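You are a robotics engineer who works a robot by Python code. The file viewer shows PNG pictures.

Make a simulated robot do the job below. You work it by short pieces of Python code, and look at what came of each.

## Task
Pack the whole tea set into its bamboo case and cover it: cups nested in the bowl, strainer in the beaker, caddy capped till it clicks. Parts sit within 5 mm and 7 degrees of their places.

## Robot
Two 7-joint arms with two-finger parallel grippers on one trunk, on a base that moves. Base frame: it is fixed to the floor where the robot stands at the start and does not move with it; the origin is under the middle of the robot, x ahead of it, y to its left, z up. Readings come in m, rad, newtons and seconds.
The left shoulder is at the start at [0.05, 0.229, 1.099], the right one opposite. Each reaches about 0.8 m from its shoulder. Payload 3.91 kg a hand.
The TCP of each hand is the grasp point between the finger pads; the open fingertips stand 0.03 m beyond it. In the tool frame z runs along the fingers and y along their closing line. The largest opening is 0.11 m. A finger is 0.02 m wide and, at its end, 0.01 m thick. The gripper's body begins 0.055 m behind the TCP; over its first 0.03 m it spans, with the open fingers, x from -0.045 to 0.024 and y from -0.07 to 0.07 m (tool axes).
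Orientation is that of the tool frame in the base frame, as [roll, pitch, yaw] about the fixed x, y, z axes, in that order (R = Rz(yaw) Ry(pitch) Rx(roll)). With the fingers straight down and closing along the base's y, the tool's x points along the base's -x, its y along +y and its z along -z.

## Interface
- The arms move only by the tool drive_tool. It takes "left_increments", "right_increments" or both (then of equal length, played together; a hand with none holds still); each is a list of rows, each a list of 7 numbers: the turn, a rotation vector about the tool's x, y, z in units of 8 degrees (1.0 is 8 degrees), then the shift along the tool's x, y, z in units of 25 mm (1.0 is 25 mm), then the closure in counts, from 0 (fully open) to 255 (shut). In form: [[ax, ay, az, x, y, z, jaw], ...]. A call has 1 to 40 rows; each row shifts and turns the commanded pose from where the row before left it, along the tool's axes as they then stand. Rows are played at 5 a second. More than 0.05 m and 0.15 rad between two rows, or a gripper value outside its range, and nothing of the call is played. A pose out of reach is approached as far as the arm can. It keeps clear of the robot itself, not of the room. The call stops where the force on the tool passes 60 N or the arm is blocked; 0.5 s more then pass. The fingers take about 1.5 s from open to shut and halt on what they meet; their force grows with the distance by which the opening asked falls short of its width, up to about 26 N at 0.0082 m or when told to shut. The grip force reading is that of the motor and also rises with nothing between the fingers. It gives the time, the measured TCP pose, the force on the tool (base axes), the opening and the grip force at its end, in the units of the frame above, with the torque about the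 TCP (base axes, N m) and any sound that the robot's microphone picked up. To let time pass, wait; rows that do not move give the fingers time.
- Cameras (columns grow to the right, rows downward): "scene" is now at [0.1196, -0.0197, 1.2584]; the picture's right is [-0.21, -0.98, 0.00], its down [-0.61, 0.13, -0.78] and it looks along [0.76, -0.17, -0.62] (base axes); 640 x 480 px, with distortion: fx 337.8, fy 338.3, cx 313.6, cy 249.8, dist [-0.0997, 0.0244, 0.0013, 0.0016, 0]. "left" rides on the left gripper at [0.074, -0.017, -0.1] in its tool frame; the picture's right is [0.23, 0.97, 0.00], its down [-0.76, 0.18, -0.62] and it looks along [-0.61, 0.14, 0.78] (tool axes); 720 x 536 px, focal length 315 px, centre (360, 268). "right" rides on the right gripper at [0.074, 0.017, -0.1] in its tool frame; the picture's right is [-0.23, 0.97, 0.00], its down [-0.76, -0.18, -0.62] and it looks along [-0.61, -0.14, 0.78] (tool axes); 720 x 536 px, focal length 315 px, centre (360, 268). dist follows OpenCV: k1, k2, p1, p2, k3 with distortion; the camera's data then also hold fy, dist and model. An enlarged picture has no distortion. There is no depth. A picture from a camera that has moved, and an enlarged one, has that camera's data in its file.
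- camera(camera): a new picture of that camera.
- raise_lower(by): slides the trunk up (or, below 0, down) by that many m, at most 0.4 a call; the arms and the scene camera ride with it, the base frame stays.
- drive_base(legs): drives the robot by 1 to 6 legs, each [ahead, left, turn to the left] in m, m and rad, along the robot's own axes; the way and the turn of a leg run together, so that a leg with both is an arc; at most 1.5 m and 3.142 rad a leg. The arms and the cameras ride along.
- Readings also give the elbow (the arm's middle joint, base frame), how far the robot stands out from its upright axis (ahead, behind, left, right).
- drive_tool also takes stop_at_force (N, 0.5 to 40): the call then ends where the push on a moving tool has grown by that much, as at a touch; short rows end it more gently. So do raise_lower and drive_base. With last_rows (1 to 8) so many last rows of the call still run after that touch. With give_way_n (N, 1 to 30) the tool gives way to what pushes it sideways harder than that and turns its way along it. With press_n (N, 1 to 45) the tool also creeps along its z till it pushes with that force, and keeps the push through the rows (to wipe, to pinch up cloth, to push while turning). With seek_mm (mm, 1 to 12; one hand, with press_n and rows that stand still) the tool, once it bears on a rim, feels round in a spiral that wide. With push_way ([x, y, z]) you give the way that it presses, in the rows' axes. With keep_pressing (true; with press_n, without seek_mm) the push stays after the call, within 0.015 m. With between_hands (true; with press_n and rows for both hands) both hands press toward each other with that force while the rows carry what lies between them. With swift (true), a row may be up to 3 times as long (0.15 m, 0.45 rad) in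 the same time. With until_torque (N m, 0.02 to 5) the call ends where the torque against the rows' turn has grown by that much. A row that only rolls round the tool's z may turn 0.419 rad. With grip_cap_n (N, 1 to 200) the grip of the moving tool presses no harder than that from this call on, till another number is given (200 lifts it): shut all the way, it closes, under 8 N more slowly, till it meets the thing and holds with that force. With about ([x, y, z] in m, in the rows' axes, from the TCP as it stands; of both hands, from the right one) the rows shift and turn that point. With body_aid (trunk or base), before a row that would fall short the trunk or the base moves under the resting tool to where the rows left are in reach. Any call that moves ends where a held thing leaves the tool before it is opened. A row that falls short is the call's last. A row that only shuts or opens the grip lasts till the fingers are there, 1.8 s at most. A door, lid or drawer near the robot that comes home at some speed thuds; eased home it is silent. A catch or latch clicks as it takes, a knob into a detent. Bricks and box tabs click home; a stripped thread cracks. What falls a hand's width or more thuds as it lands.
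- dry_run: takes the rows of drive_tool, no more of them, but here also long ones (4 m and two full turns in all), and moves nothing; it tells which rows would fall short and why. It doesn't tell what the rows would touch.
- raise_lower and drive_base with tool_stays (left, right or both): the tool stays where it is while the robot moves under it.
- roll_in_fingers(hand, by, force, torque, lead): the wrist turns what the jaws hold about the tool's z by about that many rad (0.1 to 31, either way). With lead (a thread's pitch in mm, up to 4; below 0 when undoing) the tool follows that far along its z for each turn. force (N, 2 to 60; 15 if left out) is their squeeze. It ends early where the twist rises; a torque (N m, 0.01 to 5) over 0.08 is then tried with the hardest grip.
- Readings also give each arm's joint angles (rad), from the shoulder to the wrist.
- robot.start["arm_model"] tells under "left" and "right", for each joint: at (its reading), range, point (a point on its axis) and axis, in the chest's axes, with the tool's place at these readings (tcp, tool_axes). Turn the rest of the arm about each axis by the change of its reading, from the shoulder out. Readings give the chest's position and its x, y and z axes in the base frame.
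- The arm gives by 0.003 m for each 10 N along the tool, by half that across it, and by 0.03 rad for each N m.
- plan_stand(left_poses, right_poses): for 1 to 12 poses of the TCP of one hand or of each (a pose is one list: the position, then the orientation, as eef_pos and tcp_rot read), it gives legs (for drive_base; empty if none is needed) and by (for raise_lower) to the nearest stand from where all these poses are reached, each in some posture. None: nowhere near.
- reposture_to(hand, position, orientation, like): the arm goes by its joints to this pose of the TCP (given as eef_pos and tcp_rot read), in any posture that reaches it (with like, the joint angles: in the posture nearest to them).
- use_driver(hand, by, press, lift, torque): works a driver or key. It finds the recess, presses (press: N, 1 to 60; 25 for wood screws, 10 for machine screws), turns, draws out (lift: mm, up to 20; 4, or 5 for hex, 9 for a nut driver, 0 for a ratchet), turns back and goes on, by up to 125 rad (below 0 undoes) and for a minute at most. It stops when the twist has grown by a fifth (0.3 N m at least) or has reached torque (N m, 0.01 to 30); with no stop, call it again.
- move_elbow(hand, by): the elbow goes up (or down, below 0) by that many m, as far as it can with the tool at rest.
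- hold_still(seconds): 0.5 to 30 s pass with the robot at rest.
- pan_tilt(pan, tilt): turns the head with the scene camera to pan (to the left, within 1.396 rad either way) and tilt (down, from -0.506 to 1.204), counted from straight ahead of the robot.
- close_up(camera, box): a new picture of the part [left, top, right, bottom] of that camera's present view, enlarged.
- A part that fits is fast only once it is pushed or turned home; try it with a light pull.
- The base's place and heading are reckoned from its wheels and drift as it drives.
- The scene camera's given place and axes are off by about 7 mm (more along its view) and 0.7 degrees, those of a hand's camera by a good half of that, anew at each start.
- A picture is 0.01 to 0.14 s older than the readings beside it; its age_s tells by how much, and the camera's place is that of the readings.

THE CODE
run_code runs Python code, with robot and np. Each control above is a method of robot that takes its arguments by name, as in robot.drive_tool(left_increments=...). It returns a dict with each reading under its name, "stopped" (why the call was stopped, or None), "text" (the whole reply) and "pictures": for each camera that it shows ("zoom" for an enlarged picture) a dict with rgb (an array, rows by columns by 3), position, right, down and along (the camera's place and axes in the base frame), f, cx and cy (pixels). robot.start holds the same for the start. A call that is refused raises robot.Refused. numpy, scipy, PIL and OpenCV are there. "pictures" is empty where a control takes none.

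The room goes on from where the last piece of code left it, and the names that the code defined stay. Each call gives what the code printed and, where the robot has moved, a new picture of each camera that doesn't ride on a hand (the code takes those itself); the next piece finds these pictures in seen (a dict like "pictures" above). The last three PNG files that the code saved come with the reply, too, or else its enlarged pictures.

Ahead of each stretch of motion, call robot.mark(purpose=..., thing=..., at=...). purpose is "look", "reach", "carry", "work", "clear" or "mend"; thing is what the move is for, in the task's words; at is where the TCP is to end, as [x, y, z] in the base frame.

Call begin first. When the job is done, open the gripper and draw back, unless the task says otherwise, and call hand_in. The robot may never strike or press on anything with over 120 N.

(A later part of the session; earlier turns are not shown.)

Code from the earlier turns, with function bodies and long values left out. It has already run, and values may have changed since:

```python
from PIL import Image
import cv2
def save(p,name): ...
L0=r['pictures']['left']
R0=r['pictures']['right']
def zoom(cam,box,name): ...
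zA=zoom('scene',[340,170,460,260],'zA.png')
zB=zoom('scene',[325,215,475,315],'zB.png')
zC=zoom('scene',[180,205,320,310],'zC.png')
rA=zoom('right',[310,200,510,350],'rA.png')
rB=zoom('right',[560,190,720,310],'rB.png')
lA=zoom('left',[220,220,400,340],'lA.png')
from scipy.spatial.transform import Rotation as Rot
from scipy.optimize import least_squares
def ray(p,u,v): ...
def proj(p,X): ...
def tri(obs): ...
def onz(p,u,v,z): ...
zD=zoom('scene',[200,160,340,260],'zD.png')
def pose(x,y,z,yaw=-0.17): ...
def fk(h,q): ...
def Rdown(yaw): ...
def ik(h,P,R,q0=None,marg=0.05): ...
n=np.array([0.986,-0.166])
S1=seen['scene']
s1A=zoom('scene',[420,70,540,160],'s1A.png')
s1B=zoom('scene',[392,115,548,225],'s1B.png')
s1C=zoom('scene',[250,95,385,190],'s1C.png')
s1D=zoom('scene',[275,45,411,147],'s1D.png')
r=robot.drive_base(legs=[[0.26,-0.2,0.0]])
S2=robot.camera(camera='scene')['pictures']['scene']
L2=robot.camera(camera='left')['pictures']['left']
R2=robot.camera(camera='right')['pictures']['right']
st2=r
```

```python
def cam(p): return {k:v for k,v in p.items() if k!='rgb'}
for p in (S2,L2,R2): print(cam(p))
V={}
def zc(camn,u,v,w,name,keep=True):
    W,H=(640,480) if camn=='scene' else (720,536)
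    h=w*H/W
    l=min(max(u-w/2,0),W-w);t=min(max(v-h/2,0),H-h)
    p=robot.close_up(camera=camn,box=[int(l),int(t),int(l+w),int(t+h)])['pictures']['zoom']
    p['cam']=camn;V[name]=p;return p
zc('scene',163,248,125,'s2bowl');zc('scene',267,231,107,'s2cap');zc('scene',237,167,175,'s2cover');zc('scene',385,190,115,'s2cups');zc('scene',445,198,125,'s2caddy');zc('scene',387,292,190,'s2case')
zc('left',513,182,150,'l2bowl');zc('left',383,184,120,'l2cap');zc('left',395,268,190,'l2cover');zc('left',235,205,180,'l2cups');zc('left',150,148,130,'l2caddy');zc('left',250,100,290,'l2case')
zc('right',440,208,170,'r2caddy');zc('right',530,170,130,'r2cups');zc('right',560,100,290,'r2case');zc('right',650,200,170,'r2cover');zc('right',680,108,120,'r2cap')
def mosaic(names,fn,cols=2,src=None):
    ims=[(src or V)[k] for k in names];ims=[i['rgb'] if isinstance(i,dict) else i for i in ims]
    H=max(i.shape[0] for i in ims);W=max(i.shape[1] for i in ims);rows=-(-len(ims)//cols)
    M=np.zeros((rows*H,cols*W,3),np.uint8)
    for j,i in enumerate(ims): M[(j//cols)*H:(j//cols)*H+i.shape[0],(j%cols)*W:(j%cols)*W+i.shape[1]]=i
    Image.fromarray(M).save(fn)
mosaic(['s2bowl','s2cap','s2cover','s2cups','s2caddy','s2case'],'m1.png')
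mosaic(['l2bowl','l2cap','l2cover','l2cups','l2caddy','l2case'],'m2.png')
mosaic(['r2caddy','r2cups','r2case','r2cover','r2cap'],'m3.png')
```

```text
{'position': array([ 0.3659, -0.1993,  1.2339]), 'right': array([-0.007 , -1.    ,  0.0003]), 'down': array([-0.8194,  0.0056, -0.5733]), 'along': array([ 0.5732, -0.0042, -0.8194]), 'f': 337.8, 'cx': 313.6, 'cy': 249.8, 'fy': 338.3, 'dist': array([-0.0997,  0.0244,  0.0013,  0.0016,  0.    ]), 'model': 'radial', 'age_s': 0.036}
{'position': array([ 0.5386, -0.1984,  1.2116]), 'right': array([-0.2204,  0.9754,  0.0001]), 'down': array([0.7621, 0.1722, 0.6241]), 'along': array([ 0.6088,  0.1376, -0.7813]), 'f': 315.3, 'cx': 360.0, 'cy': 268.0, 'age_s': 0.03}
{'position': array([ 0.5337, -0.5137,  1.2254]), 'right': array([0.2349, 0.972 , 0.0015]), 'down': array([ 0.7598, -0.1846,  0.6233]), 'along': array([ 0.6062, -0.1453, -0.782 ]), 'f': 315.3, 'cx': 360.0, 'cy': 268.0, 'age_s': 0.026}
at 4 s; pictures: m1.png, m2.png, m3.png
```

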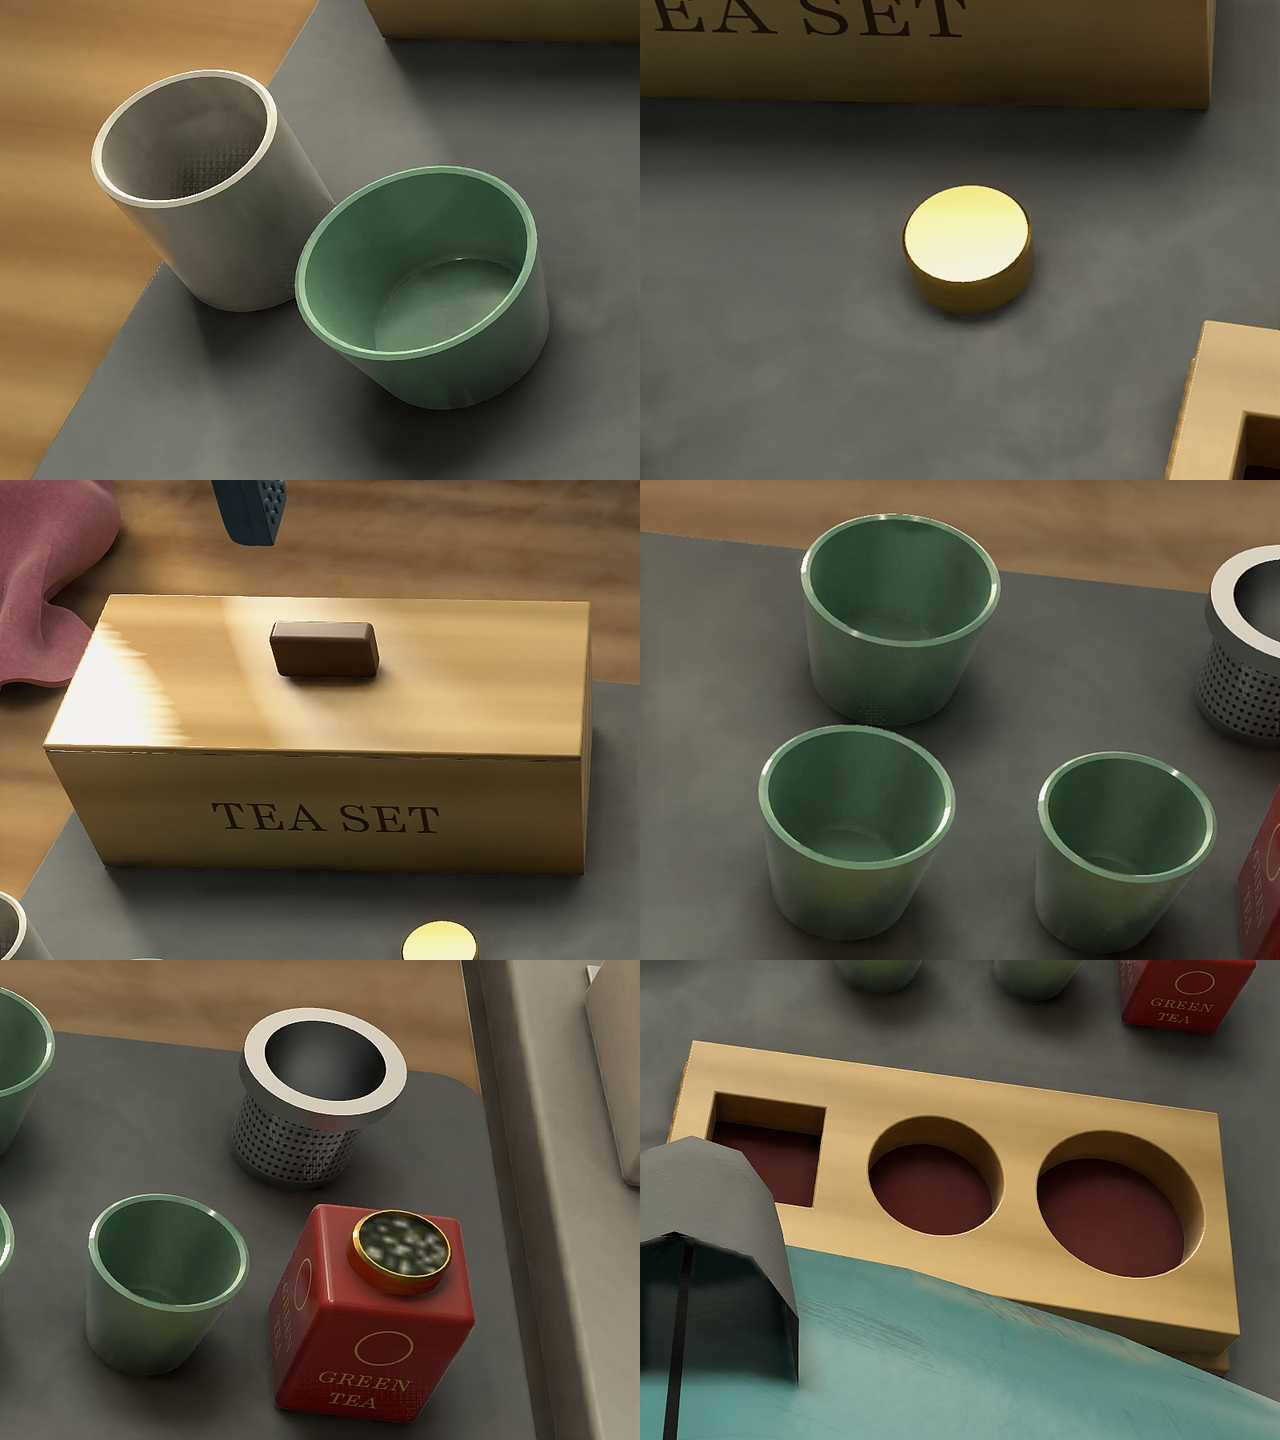

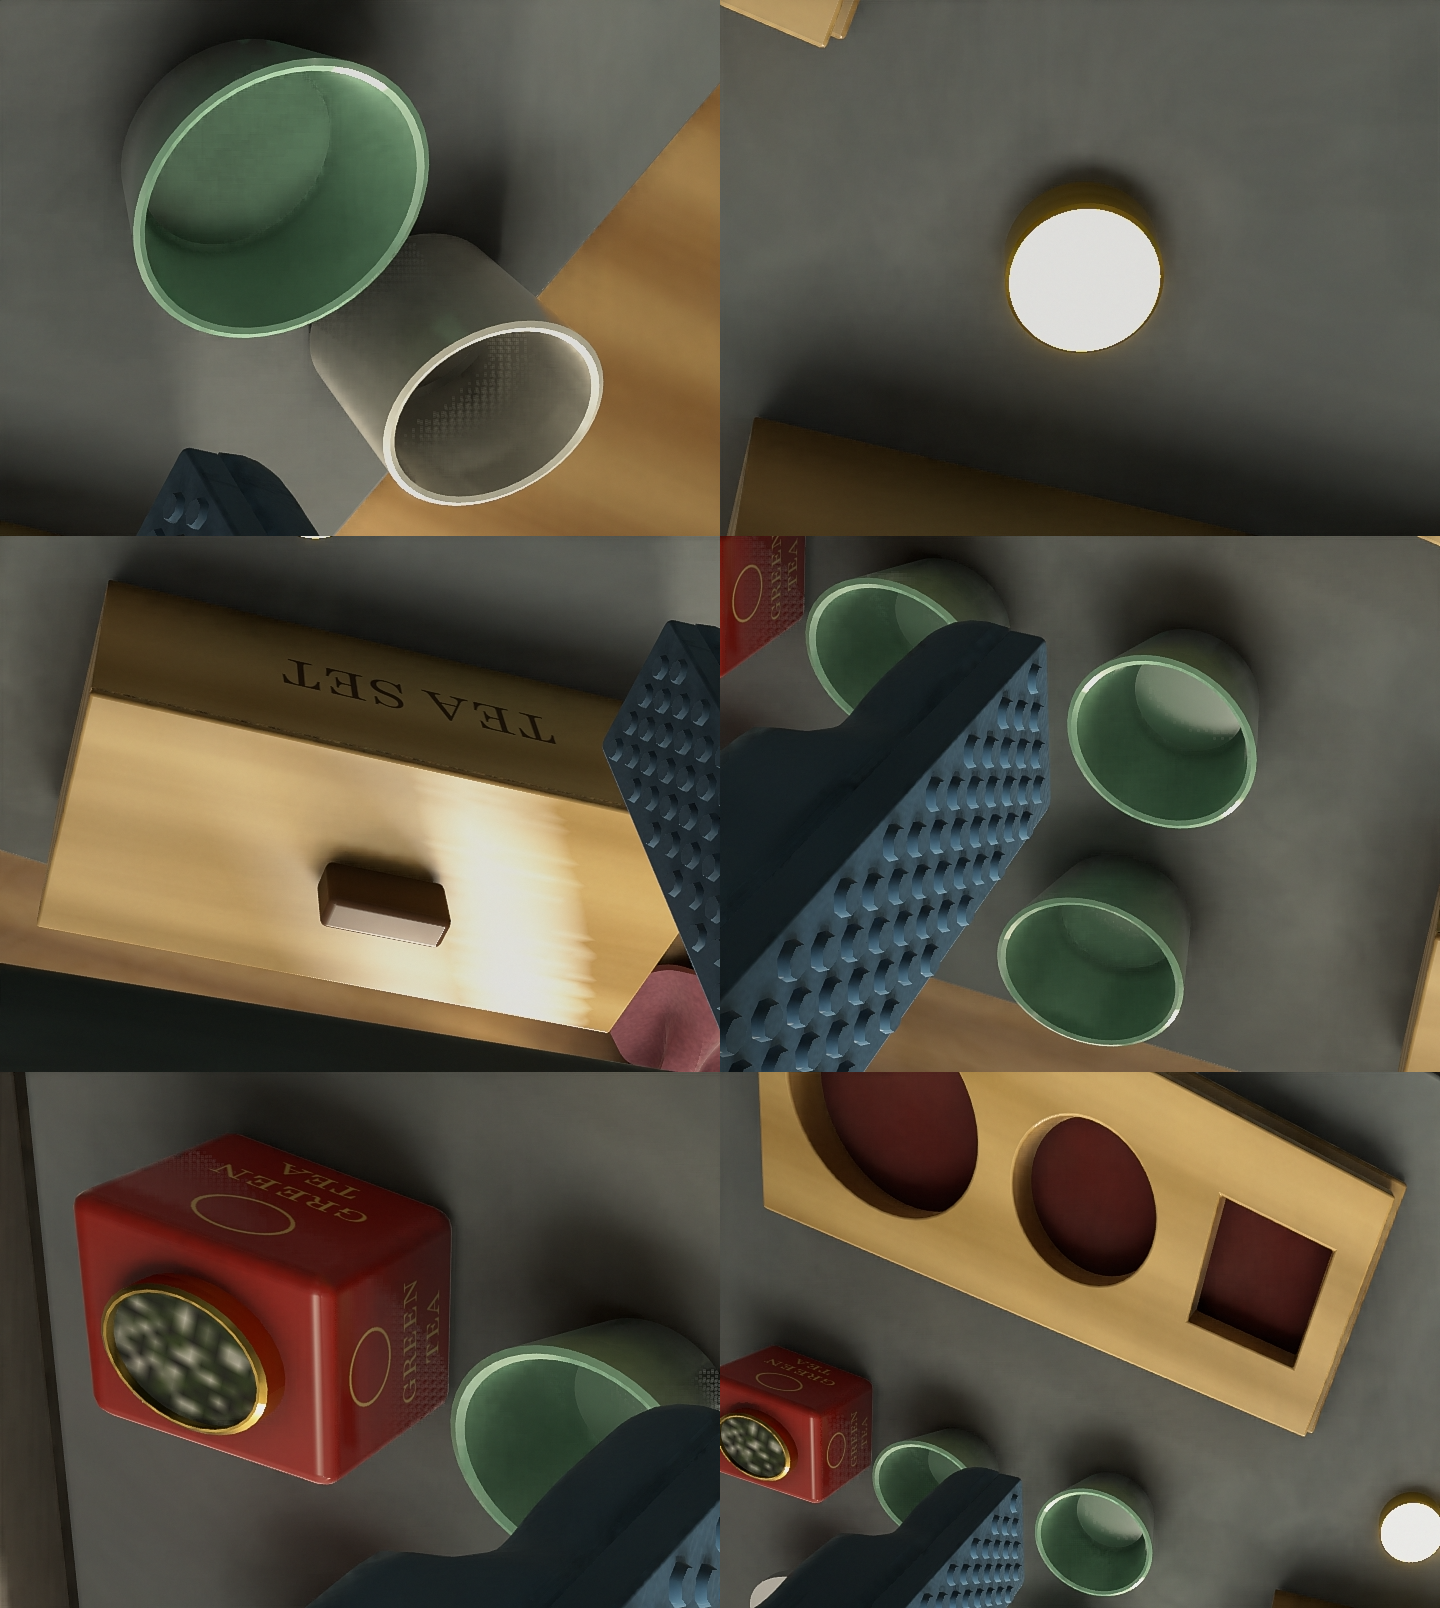

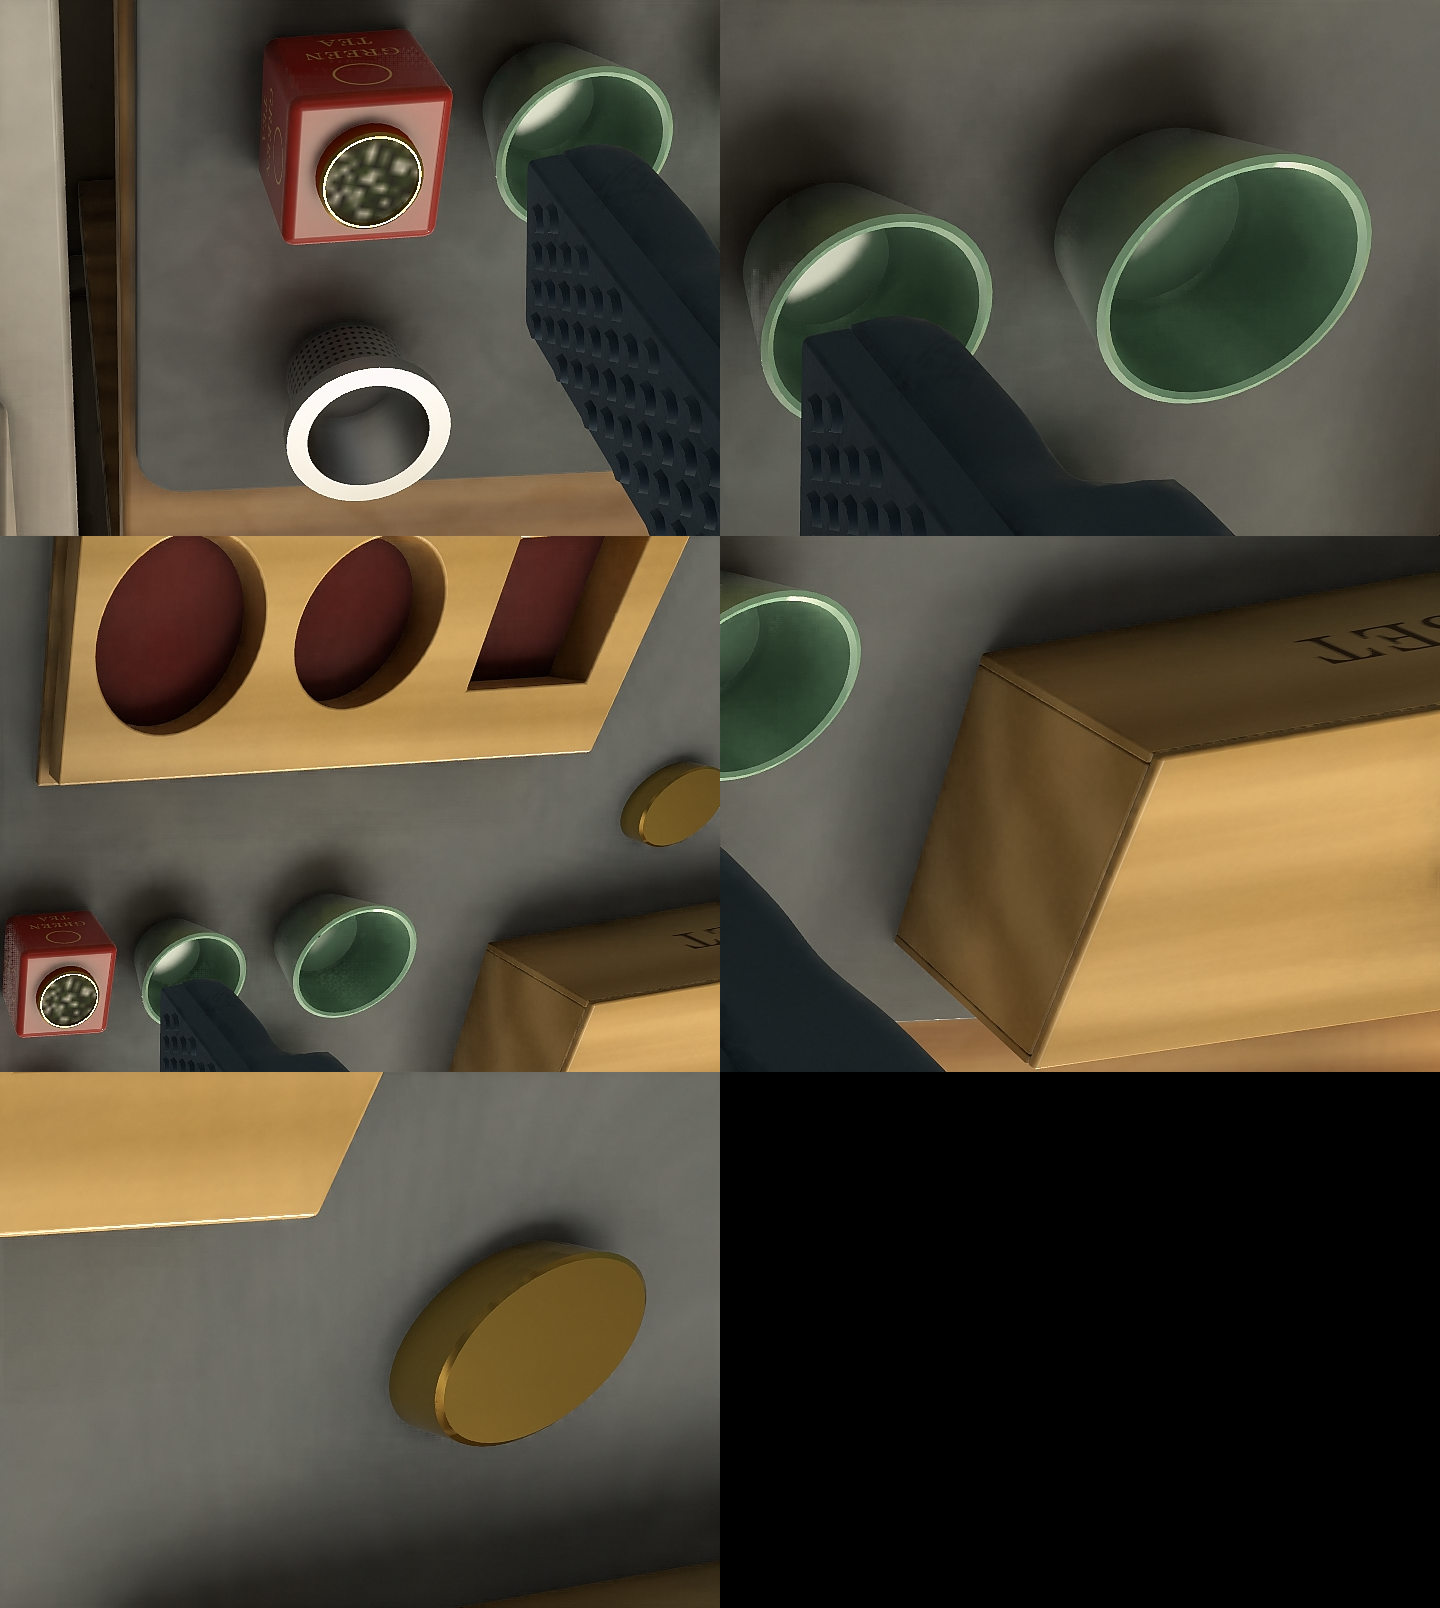

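```python
from scipy.ndimage import map_coordinates, gaussian_filter
for k,p in V.items(): p['st']=2
for k,p,c,s in [('zA',zA,'scene',0),('zB',zB,'scene',0),('zC',zC,'scene',0),('zD',zD,'scene',0),('rA',rA,'right',0),('rB',rB,'right',0),('lA',lA,'left',0),('s1A',s1A,'scene',1),('s1B',s1B,'scene',1),('s1C',s1C,'scene',1),('s1D',s1D,'scene',1)]:
    p['cam']=c;p['st']=s;V[k]=p
P={}; SIG={}
def addp(k,v,sig=None):
    P[k]=np.array(v,float)
    if sig is not None: SIG[k]=(np.array(v,float),np.array(sig,float))
addp('m_scene',np.zeros(6),[.008]*3+[.005,.005,.008]);addp('m_left',np.zeros(6),[.005]*3+[.0025,.0025,.004]);addp('m_right',np.zeros(6),[.005]*3+[.0025,.0025,.004])
addp('f_scene',[0],[.003]);addp('f_left',[0],[.003]);addp('f_right',[0],[.003])
addp('odo',np.zeros(3),[.01,.01,.02])
addp('case',[0.607,-0.306,-0.165,0.801,0.111,0.25]);addp('sq',[0,0.083,0.053]);addp('cover',[0.85,-0.066,-0.03,0.855,0.12,0.26]);addp('zm',[0.765])
def Rz(a): c,s=np.cos(a),np.sin(a);return np.array([[c,-s,0],[s,c,0],[0,0,1]])
def cc(p,P=P):
    R=np.stack([p['right'],p['down'],p['along']],1);U,_,Vt=np.linalg.svd(R);R=U@Vt;t=np.array(p['position'],float)
    m=P['m_'+p['cam']];t=t+R@m[3:];R=R@Rot.from_rotvec(m[:3]).as_matrix()
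    k='n_%s_%s'%(p['cam'],p.get('st'))
    if k in P: t=t+P[k][3:];R=Rot.from_rotvec(P[k][:3]).as_matrix()@R
    if p.get('st') in (0,1):
        o=P['odo'];t=Rz(o[2])@t+[o[0],o[1],0];R=Rz(o[2])@R
    q=dict(p);q.update(position=t,right=R[:,0],down=R[:,1],along=R[:,2],f=p['f']*(1+P['f_'+p['cam']][0]))
    if 'fy' in p:q['fy']=p['fy']*(1+P['f_'+p['cam']][0])
    return q
SG=dict(FL=(1,1),FR=(1,-1),NL=(-1,1),NR=(-1,-1))
def pt(name,P=P):
    o,c=name.split('.');sx,sy=SG[c]
    if o=='case': x,y,a,z,W,L=P['case'];l=[sx*W/2,sy*L/2,0]
    elif o=='sq': x,y,a,z,W,L=P['case'];u,v,s=P['sq'];l=[u+sx*s/2,v+sy*s/2,0]
    elif o=='cov': x,y,a,z,W,L=P['cover'];l=[sx*W/2,sy*L/2,0]
    elif o=='covb': x,y,a,z,W,L=P['cover'];z=P['zm'][0];l=[sx*W/2,sy*L/2,0]
    return np.array([x,y,z])+Rz(a)@np.array(l)
OBS=[]
def ob(v,**k):
    for n_,uv in k.items(): OBS.append((v,n_.replace('_','.'),np.array(uv,float)))
ob('s2case',case_FL=(53,81),case_FR=(578,153),case_NR=(600,374),sq_FL=(75,132),sq_FR=(187,147),sq_NR=(174,247))
ob('l2case',case_FR=(45,135),case_FL=(585,364),case_NL=(675,122),sq_FR=(468,249),sq_FL=(576,296),sq_NL=(615,179),sq_NR=(502,122))
ob('r2case',case_FR=(60,248),case_FL=(591,215),sq_FR=(467,155),sq_FL=(587,147))
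ob('s2cover',cov_NL=(44,267),cov_NR=(584,277),cov_FR=(590,122),cov_FL=(110,115),covb_NL=(106,384),covb_NR=(584,394))
ob('l2cover',cov_NR=(91,157),cov_FR=(38,390),cov_FL=(609,497),covb_NR=(108,44))
ob('r2cover',cov_NR=(435,221),cov_FR=(313,532),covb_NR=(264,118),covb_FR=(175,406))
ob('s1D',cov_NL=(47,216),cov_NR=(583,222),cov_FR=(557,98),cov_FL=(67,93),covb_NL=(59,367),covb_NR=(550,375))
ob('zD',cov_NL=(64,256),cov_NR=(569,207),cov_FR=(528,105),cov_FL=(77,143),covb_NL=(94,388),covb_NR=(567,337))
ob('s1B',case_FL=(57,141),case_FR=(544,192),case_NR=(589,341),case_NL=(51,280),sq_FL=(87,177),sq_FR=(191,188),sq_NR=(195,257),sq_NL=(86,245))
ob('zB',case_FL=(44,160),case_FR=(508,148),case_NR=(587,287),case_NL=(63,302),sq_FL=(80,192),sq_FR=(182,190),sq_NR=(200,258),sq_NL=(92,261))
ob('rA',case_FL=(601,289),case_FR=(98,310),case_NR=(74,126),sq_FL=(578,246),sq_FR=(467,251),sq_NR=(478,159),sq_NL=(598,154))
CIR={}  # (view,name)->pts
LIN={}  # (view,a,b)->pts
EXTRA=[]
def circ(name,P=P): return P[name]
def circ_res(c,C,pts):
    # signed pixel distance of pts from the projected horizontal circle
    R=np.stack([c['right'],c['down'],c['along']],1)
    def g(uv):
        d=np.c_[(uv[:,0]-c['cx'])/c['f'],(uv[:,1]-c['cy'])/c['f'],np.ones(len(uv))]@R.T
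        X=c['position']+d*((C[2]-c['position'][2])/d[:,2:3])
        return np.hypot(X[:,0]-C[0],X[:,1]-C[1])-C[3]
    g0=g(pts);gu=g(pts+[1,0])-g0;gv=g(pts+[0,1])-g0
    return g0/np.hypot(gu,gv)
def solve(free=None,verbose=True):
    used={v for v,_,_ in OBS}|{k[0] for k in CIR}|{k[0] for k in LIN}
    for v in used:
        k='n_%s_%s'%(V[v]['cam'],V[v]['st'])
        if k not in P: addp(k,np.zeros(6),[.0012]*3+[.001]*3)
    keys=[k for k in P if free is None or free(k)];sz=[len(P[k]) for k in keys];ix=np.cumsum([0]+sz)
    def un(x):
        Q=dict(P);Q.update({k:x[ix[i]:ix[i+1]] for i,k in enumerate(keys)});return Q
    def f(x,det=False):
        Q=un(x);C={v:cc(V[v],Q) for v in used};out={}
        for v,n_,uv in OBS: out[(v,n_)]=(proj(C[v],pt(n_,Q))[0]-uv)/1.2
        for (v,n_),pts in CIR.items(): out[(v,n_)]=circ_res(C[v],circ(n_,Q),pts)/1.5
        for (v,a,b),pts in LIN.items():
            A,B=proj(C[v],np.array([pt(a,Q),pt(b,Q)]));t=(B-A)/np.linalg.norm(B-A)
            out[(v,a,b)]=((pts-A)@np.array([-t[1],t[0]]))/1.5
        for k,(m,s) in SIG.items(): out[k]=(Q[k]-m)/s
        for i,e in enumerate(EXTRA): out['x%d'%i]=np.atleast_1d(e(Q))
        return out if det else np.concatenate(list(out.values()))
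    s=least_squares(f,np.concatenate([P[k] for k in keys]),loss='soft_l1',f_scale=1.5,x_scale=0.001,max_nfev=25)
    P.update(un(s.x));cov=np.linalg.pinv(s.jac.T@s.jac);sd=np.sqrt(np.diag(cov))
    if verbose:
        for i,k in enumerate(keys):
            if not k.startswith('n_') or verbose>1: print(k,P[k],'+-',sd[ix[i]:ix[i+1]])
    return f(s.x,True)
d=solve()
print({k:v.round(1) for k,v in d.items() if np.abs(v).max()>1.5})
```

```text
m_scene [-0.0032 -0.0059  0.0006  0.0041  0.0014 -0.009 ] +- [0.0024 0.0027 0.0026 0.0026 0.0024 0.0033]
m_left [-0.0009 -0.0015 -0.0011  0.0002  0.0019  0.0044] +- [0.0033 0.0033 0.003  0.0021 0.0023 0.0032]
m_right [ 0.0001  0.0026 -0.0017  0.0003 -0.0021 -0.0006] +- [0.0027 0.0033 0.0031 0.0023 0.0023 0.003 ]
f_scene [0.0006] +- [0.0028]
f_left [0.0012] +- [0.003]
f_right [0.0006] +- [0.0027]
odo [-0.0005 -0.0001 -0.0035] +- [0.0032 0.0026 0.002 ]
case [ 0.5989 -0.3059 -0.1761  0.8037  0.1087  0.2485] +- [0.0029 0.002  0.0033 0.0055 0.0012 0.0027]
sq [0.0002 0.0819 0.0529] +- [0.0003 0.0009 0.0006]
cover [ 0.846  -0.0664 -0.0356  0.8533  0.1192  0.2586] +- [0.005  0.0036 0.0036 0.0051 0.0014 0.0028]
zm [0.7702] +- [0.0059]
{('l2case', 'case.NL'): array([0.2, 1.7]), ('s2cover', 'cov.NR'): array([-2. , -0.4]), ('r2cover', 'cov.NR'): array([ 1.8, -0.1])}
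at 4 s; pictures: none, as the robot has not moved
```

```python
def C_(v): return cc(V[v])
def tri2(*obs): return tri([(C_(v),u,w) for v,u,w in obs])
init={'bowl':([('s2bowl',416,263),('l2bowl',281,197),('lA',370,303)],('s2bowl',296,285)),
'beaker':([('s2bowl',184,139),('l2bowl',493,413),('rB',457,353)],('s2bowl',92,157)),
'cap':([('s2cap',327,233),('l2cap',364,280),('r2cap',545,278)],('s2cap',265,240)),
'cupL':([('s2cups',260,100),('l2cups',371,435)],('s2cups',160,92)),
'cupM':([('s2cups',217,317),('l2cups',442,205),('r2cups',514,279)],('s2cups',118,312)),
'cupS':([('s2cups',486,336),('rA',261,454),('r2cups',157,322)],('s2cups',397,327)),
'strainer':([('s2caddy',325,101),('r2caddy',369,434)],('s2caddy',244,92)),
'neck':([('s2caddy',401,287),('r2caddy',372,182),('l2caddy',185,287)],('s2caddy',353,280)),
'pB':([('s2case',481,244),('rA',185,217)],('s2case',397,230)),
'pK':([('s2case',296,216),('l2case',364,128),('rA',359,210)],('s2case',228,208))}
for k,(o,e) in init.items():
    X,res=tri2(*o);E=onz(C_(e[0]),e[1],e[2],X[2]);addp(k,[*X,np.linalg.norm(E-X)]);print(k,P[k],np.round(res,4))
def cpts(C,n=72,a0=0,a1=2*np.pi):
    a=np.linspace(a0,a1,n,endpoint=False);return np.c_[C[0]+C[3]*np.cos(a),C[1]+C[3]*np.sin(a),np.full(n,C[2])]
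def gray(p):
    if 'g' not in p: p['g']=gaussian_filter(p['rgb'].astype(float)@[.3,.5,.2],0.8)
    return p['g']
def edge_search(p,uv,nr,rng,pol,thr=3):
    g=gray(p);s=np.arange(-rng,rng+.01,.25);out=[];H,W=g.shape
    for q,n_ in zip(uv,nr):
        t=np.array([-n_[1],n_[0]])
        L=q+s[:,None]*n_
        if L[:,0].min()<2 or L[:,1].min()<2 or L[:,0].max()>W-3 or L[:,1].max()>H-3: continue
        v=np.mean([map_coordinates(g,[(L+o*t)[:,1],(L+o*t)[:,0]],order=1) for o in (-1.5,0,1.5)],0)
        dv=np.gradient(gaussian_filter(v,2),.25);dv=np.abs(dv) if pol==0 else dv*pol
        i=np.argmax(dv)
        if dv[i]>thr and 1<i<len(s)-2: out.append(L[i])
    return np.array(out).reshape(-1,2)
def find_circ(v,name,rng=5,pol=-1,n=48,thr=3,tol=1.0,a0=0,a1=2*np.pi,C=None,store=True):
    c=C_(v);C=np.array(circ(name) if C is None else C);uv=proj(c,cpts(C,n,a0,a1));t=proj(c,cpts(C,n,a0+.01,a1+.01))-uv
    nr=np.c_[t[:,1],-t[:,0]];nr/=np.linalg.norm(nr,axis=1)[:,None]
    nr*=np.sign(np.sum(nr*(uv-proj(c,C[:3])),1))[:,None]
    pts=edge_search(V[v],uv,nr,rng,pol,thr)
    if len(pts)<8: CIR.pop((v,name),None);return None
    s=least_squares(lambda x:np.r_[circ_res(c,[x[0],x[1],C[2],x[2]],pts),(x-C[[0,1,3]])/.002],C[[0,1,3]],loss='cauchy',f_scale=.5,x_scale=.001)
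    ok=np.abs(s.fun[:-3])<tol
    if store: CIR[(v,name)]=pts[ok]
    return s.x,int(ok.sum()),pts[ok]
def overlay(v,names=(),lines=(),extra=()):
    im=V[v]['rgb'].copy();c=C_(v)
    for k in list(names)+list(extra):
        for u in proj(c,cpts(circ(k) if isinstance(k,str) else k,90)):
            if np.abs(u).max()<3000: cv2.circle(im,tuple(np.round(u).astype(int).tolist()),1,(255,0,255),-1)
    for a,b in lines:
        A=pt(a) if isinstance(a,str) else np.array(a);B=pt(b) if isinstance(b,str) else np.array(b)
        for u in proj(c,A+np.linspace(0,1,40)[:,None]*(B-A)):
            if np.abs(u).max()<3000: cv2.circle(im,tuple(np.round(u).astype(int).tolist()),1,(255,0,255),-1)
    for k,pts in list(CIR.items())+list(LIN.items()):
        if k[0]==v:
            for u in pts: cv2.circle(im,tuple(np.round(u).astype(int).tolist()),1,(0,255,255),-1)
    return im
vis={'bowl':['s2bowl','l2bowl','lA','zC','s1C','rB'],'beaker':['s2bowl','l2bowl','zC','s1C','rB'],'cap':['s2cap','l2cap','zC','s1C','lA'],
'cupL':['s2cups','l2cups','zA','s1A'],'cupM':['s2cups','l2cups','r2cups','zA','s1A','rA'],'cupS':['s2cups','l2caddy','r2cups','zA','s1A','rA'],
'strainer':['s2caddy','r2caddy','zA','s1A'],'neck':['s2caddy','r2caddy','l2caddy','rA'],'pB':['s2case','l2case','r2case','rA','zB','s1B'],'pK':['s2case','l2case','r2case','rA','zB','s1B']}
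for it,rng in enumerate((7,3)):
    for k,vs in vis.items():
        for v in vs: find_circ(v,k,rng,pol=(1 if k[0]=='p' else -1),n=32)
    d=solve(verbose=it)
print({k:(len(v),round(float(np.sqrt(np.mean(v**2))*1.5),1)) for k,v in d.items() if k in CIR})
O={v:overlay(v,[k for k in vis if v in vis[k]]) for v in V}
mosaic(['s2bowl','l2bowl','s2cups','l2cups','r2caddy','s2case'],'m1.png',src=O)
```

```text
bowl [0.6504 0.0039 0.8163 0.0386] [0.0016 0.0008 0.0021]
beaker [0.6908 0.0851 0.8305 0.029 ] [0.0006 0.0006 0.0002]
cap [ 0.7205 -0.1228  0.7842  0.0186] [0.0004 0.0005 0.0001]
cupL [ 0.8491 -0.3171  0.8184  0.0348] [0.0004 0.0004]
cupM [ 0.7503 -0.2933  0.8163  0.0315] [0.0004 0.0005 0.0003]
cupS [ 0.7423 -0.3766  0.8155  0.0278] [0.0003 0.0004 0.0001]
strainer [ 0.8373 -0.4525  0.8169  0.0301] [0.0001 0.0001]
neck [ 0.7276 -0.4472  0.834   0.016 ] [0.0006 0.0007 0.0006]
pB [ 0.5832 -0.3823  0.8048  0.0365] [0.0001 0.0001]
pK [ 0.5977 -0.3029  0.8049  0.0309] [0.0005 0.0005 0.    ]
m_scene [-0.0032 -0.0059  0.0006  0.0054  0.0012 -0.0089] +- [0.0014 0.0022 0.0024 0.0023 0.0022 0.0029]
m_left [-0.     -0.0007 -0.0011  0.0003  0.003   0.0038] +- [0.0019 0.0023 0.0025 0.0021 0.0024 0.0029]
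m_right [ 0.001   0.0053  0.0001  0.0002 -0.0029  0.0001] +- [0.0018 0.0024 0.0025 0.0022 0.0024 0.0028]
f_scene [-0.] +- [0.0024]
f_left [0.001] +- [0.0022]
f_right [0.0004] +- [0.0024]
odo [ 0.0019 -0.0006 -0.0038] +- [0.0028 0.0023 0.0012]
case [ 0.5976 -0.3059 -0.1765  0.807   0.1081  0.2469] +- [0.0029 0.0019 0.0032 0.005  0.0011 0.0025]
sq [0.0003 0.0813 0.0526] +- [0.0003 0.0008 0.0006]
cover [ 0.8429 -0.0682 -0.036   0.8563  0.1181  0.2567] +- [0.005  0.0034 0.0033 0.0046 0.0013 0.0026]
zm [0.7737] +- [0.0053]
bowl [0.6522 0.0035 0.8185 0.0377] +- [0.0034 0.0039 0.0049 0.0004]
beaker [0.6894 0.0813 0.8352 0.0288] +- [0.0038 0.0046 0.0048 0.0003]
cap [ 0.7192 -0.1238  0.7868  0.0179] +- [0.0039 0.0029 0.0052 0.0002]
cupL [ 0.8504 -0.318   0.8188  0.0342] +- [0.005  0.0021 0.0049 0.0004]
cupM [ 0.7497 -0.2934  0.8188  0.0307] +- [0.0041 0.002  0.0049 0.0003]
cupS [ 0.7403 -0.3764  0.8189  0.0273] +- [0.004  0.002  0.0049 0.0003]
strainer [ 0.8343 -0.4516  0.8207  0.0298] +- [0.0048 0.0024 0.0049 0.0003]
neck [ 0.7255 -0.4462  0.8385  0.0151] +- [0.0039 0.0023 0.0047 0.0002]
pB [ 0.5844 -0.3821  0.8069  0.0359] +- [0.0028 0.0019 0.005  0.0004]
pK [ 0.5986 -0.3031  0.8068  0.0302] +- [0.0029 0.0019 0.005  0.0003]
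{('s2bowl', 'bowl'): (32, 0.1), ('l2bowl', 'bowl'): (32, 0.2), ('lA', 'bowl'): (32, 0.2), ('zC', 'bowl'): (32, 0.2), ('s1C', 'bowl'): (32, 0.2), ('rB', 'bowl'): (18, 0.2), ('s2bowl', 'beaker'): (32, 0.2), ('l2bowl', 'beaker'): (31, 0.2), ('zC', 'beaker'): (32, 0.1), ('s1C', 'beaker'): (32, 0.1), ('rB', 'beaker'): (32, 0.2), ('s2cap', 'cap'): (32, 0.2), ('l2cap', 'cap'): (32, 0.2), ('zC', 'cap'): (32, 0.1), ('s1C', 'cap'): (32, 0.2), ('lA', 'cap'): (32, 0.2), ('s2cups', 'cupL'): (32, 0.2), ('l2cups', 'cupL'): (32, 0.2), ('zA', 'cupL'): (32, 0.2), ('s1A', 'cupL'): (28, 0.2), ('s2cups', 'cupM'): (32, 0.2), ('l2cups', 'cupM'): (32, 0.2), ('r2cups', 'cupM'): (32, 0.2), ('zA', 'cupM'): (30, 0.2), ('s1A', 'cupM'): (30, 0.2), ('rA', 'cupM'): (26, 0.2), ('s2cups', 'cupS'): (31, 0.2), ('l2caddy', 'cupS'): (17, 0.2), ('r2cups', 'cupS'): (23, 0.2), ('zA', 'cupS'): (30, 0.3), ('s1A', 'cupS'): (29, 0.2), ('rA', 'cupS'): (29, 0.2), ('s2caddy', 'strainer'): (32, 0.1), ('r2caddy', 'strainer'): (32, 0.1), ('zA', 'strainer'): (32, 0.1), ('s1A', 'strainer'): (32, 0.1), ('s2caddy', 'neck'): (26, 0.2), ('r2caddy', 'neck'): (32, 0.3), ('l2caddy', 'neck'): (18, 0.5), ('rA', 'neck'): (30, 0.5), ('s2case', 'pB'): (32, 0.3), ('l2case', 'pB'): (19, 0.3), ('r2case', 'pB'): (28, 0.3), ('rA', 'pB'): (32, 0.2), ('zB', 'pB'): (32, 0.2), ('s1B', 'pB'): (32, 0.2), ('s2case', 'pK'): (32, 0.2), ('l2case', 'pK'): (31, 0.3), ('r2case', 'pK'): (28, 0.2), ('rA', 'pK'): (32, 0.2), ('zB', 'pK'): (32, 0.1), ('s1B', 'pK'): (32, 0.2)}
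at 4 s; pictures: m1.png
```

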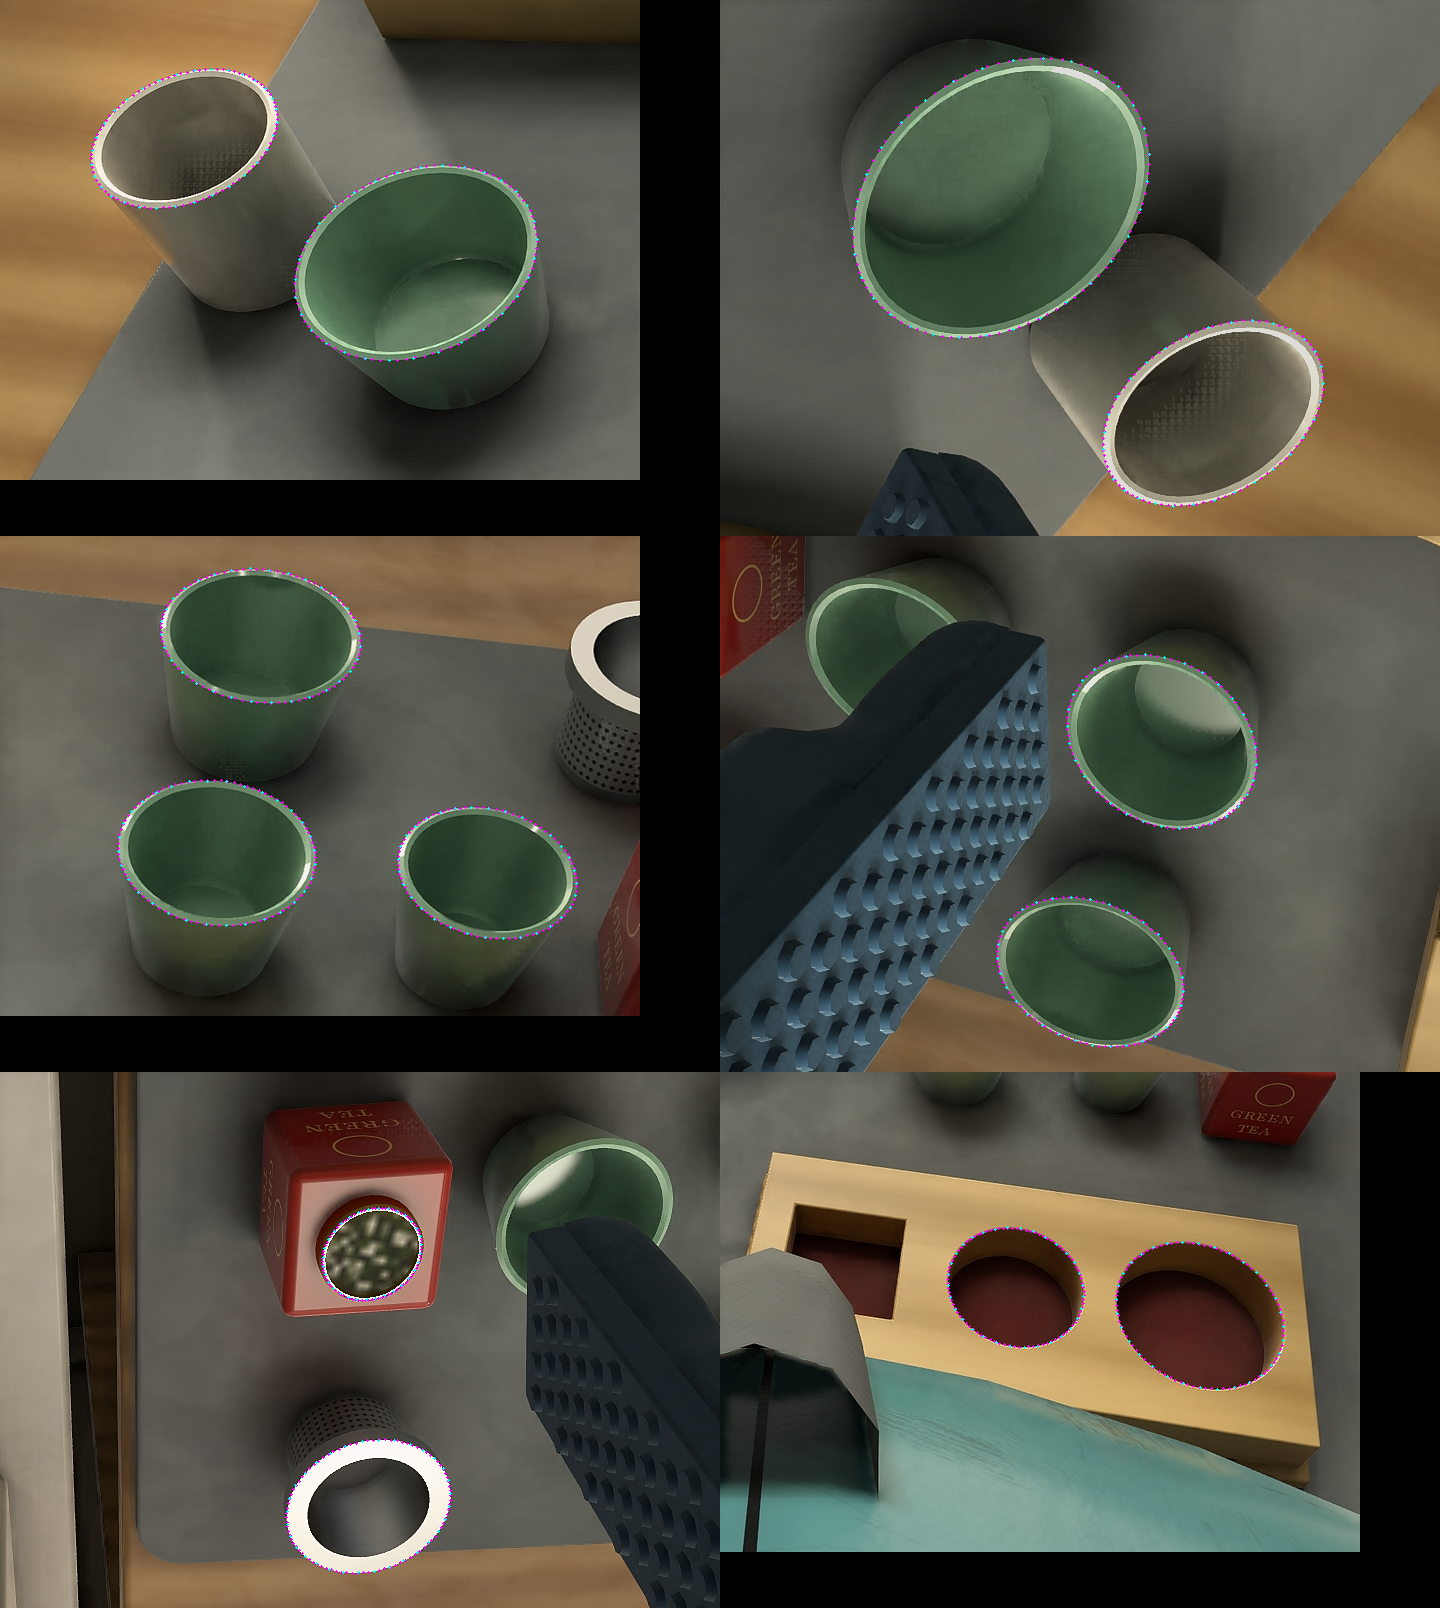

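```python
def pose_of(r,h): return np.array(r[h+'_eef_pos']),Rot.from_euler('xyz',r[h+'_tcp_rot']).as_matrix()
ST={2:st2,0:robot.start,1:robot.start}
for a in [('left',215,185,120,'l2f1'),('left',480,245,120,'l2f2'),('right',232,258,120,'r2f1'),('right',495,205,120,'r2f2'),('scene',212,85,107,'s2f1'),('scene',368,85,107,'s2f2')]:
    zc(*a)['st']=2
def toolpts(h,st,L): 
    p,R=pose_of(ST[st],h);return p+np.array(L)@R.T
O={}
for v,h in [('l2f1','left'),('l2f2','left'),('r2f1','right'),('r2f2','right'),('s2f1','left'),('s2f2','left')]:
    ls=[]
    for s in (1,-1):
        q=toolpts(h,2,[[.01,s*.055,0.0],[.01,s*.055,.03],[-.01,s*.055,.03],[-.01,s*.055,0.0],[.01,s*.065,.03]])
        ls+=[(q[0],q[1]),(q[1],q[2]),(q[2],q[3]),(q[1],q[4])]
    O[v]=overlay(v,lines=ls)
mosaic(list(O),'m1.png',src=O)
for h,p in (('left',L2),('right',R2)):
    t,R=pose_of(st2,h);print(h,R.T@(p['position']-t),R.T@p['right'],R.T@p['along'])
for h,p in (('left',L0),('right',R0)):
    t,R=pose_of(robot.start,h);print(h,R.T@(p['position']-t),R.T@p['right'],R.T@p['along'])
print(repr(st2['left_eef_pos']),repr(st2['left_tcp_rot']),repr(st2['left_joint angles']))
```

```text
left [ 0.0727 -0.0184 -0.0996] [0.2297 0.9732 0.0007] [-0.6082  0.143   0.7808]
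right [ 0.0734  0.0158 -0.1006] [-0.2256  0.9742 -0.0021] [-0.6076 -0.139   0.7821]
left [ 0.0741 -0.0168 -0.0996] [0.2246 0.9745 0.0014] [-0.6062  0.1387  0.7831]
right [ 0.073   0.0159 -0.0981] [-0.2272  0.9738 -0.0011] [-0.6073 -0.1408  0.7819]
[0.6114, -0.1806, 1.1119] [3.141, -0.001, 3.132] [1.84, 0.279, -1.197, 1.758, -1.21, 1.944, -1.545]
at 4 s; pictures: m1.png
```

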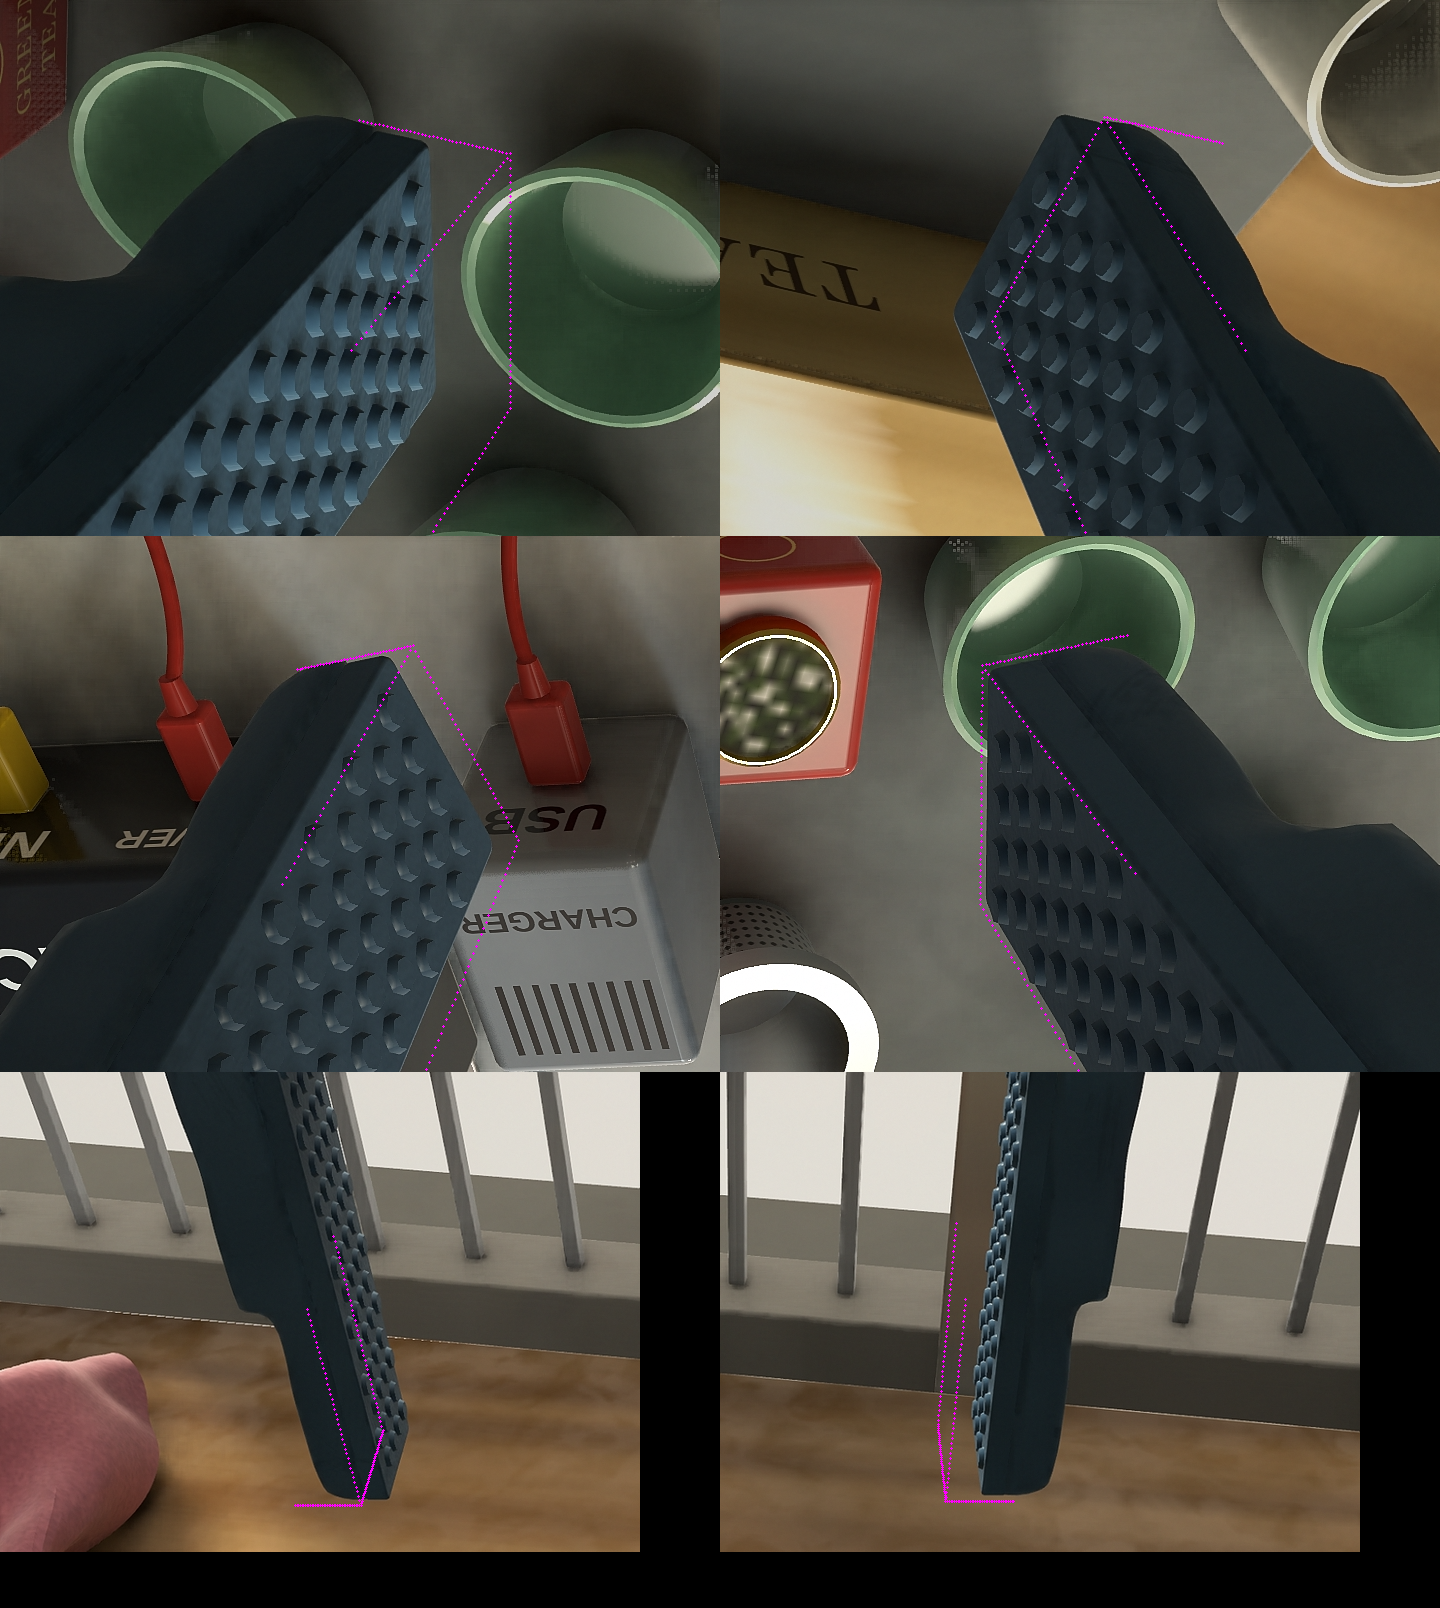

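```python
r=robot.camera(camera='left');print(r.keys(),r['text'],cam(r['pictures']['left']))
print(cam(V['l2f1']))
r=robot.dry_run(left_increments=[[0,0,0,0,0,0,0]]);print(r.keys(),r['text'])
for h in ('left','right'):
    p,R,_=fk(h,st2[h+'_joint angles']);print(h,p,Rot.from_matrix(R).as_euler('xyz'))
print([a for a in dir(robot) if not a.startswith('_')])
```

```text
dict_keys(['stopped', 'text', 'taken', 'pictures']) taken {'position': array([ 0.5386, -0.1984,  1.2116]), 'right': array([-0.2204,  0.9754,  0.0001]), 'down': array([0.7621, 0.1722, 0.6241]), 'along': array([ 0.6088,  0.1376, -0.7813]), 'f': 315.3, 'cx': 360.0, 'cy': 268.0, 'age_s': 0.03}
{'position': array([ 0.5386, -0.1984,  1.2116]), 'right': array([-0.2204,  0.9754,  0.0001]), 'down': array([0.7621, 0.1722, 0.6241]), 'along': array([ 0.6088,  0.1376, -0.7813]), 'f': 1891.6, 'cx': 1230.0, 'cy': 769.0, 'age_s': 0.03, 'cam': 'left', 'st': 2}
dict_keys(['stopped', 'text', 'every row is in reach', 'pictures']) every row is in reach
left [0.3517 0.0192 0.0138] [-3.1409  0.0008  3.1407]
right [ 0.3501 -0.3294  0.0261] [3.1411 0.     3.1408]
['Refused', 'start']
at 4 s; pictures: scene
```

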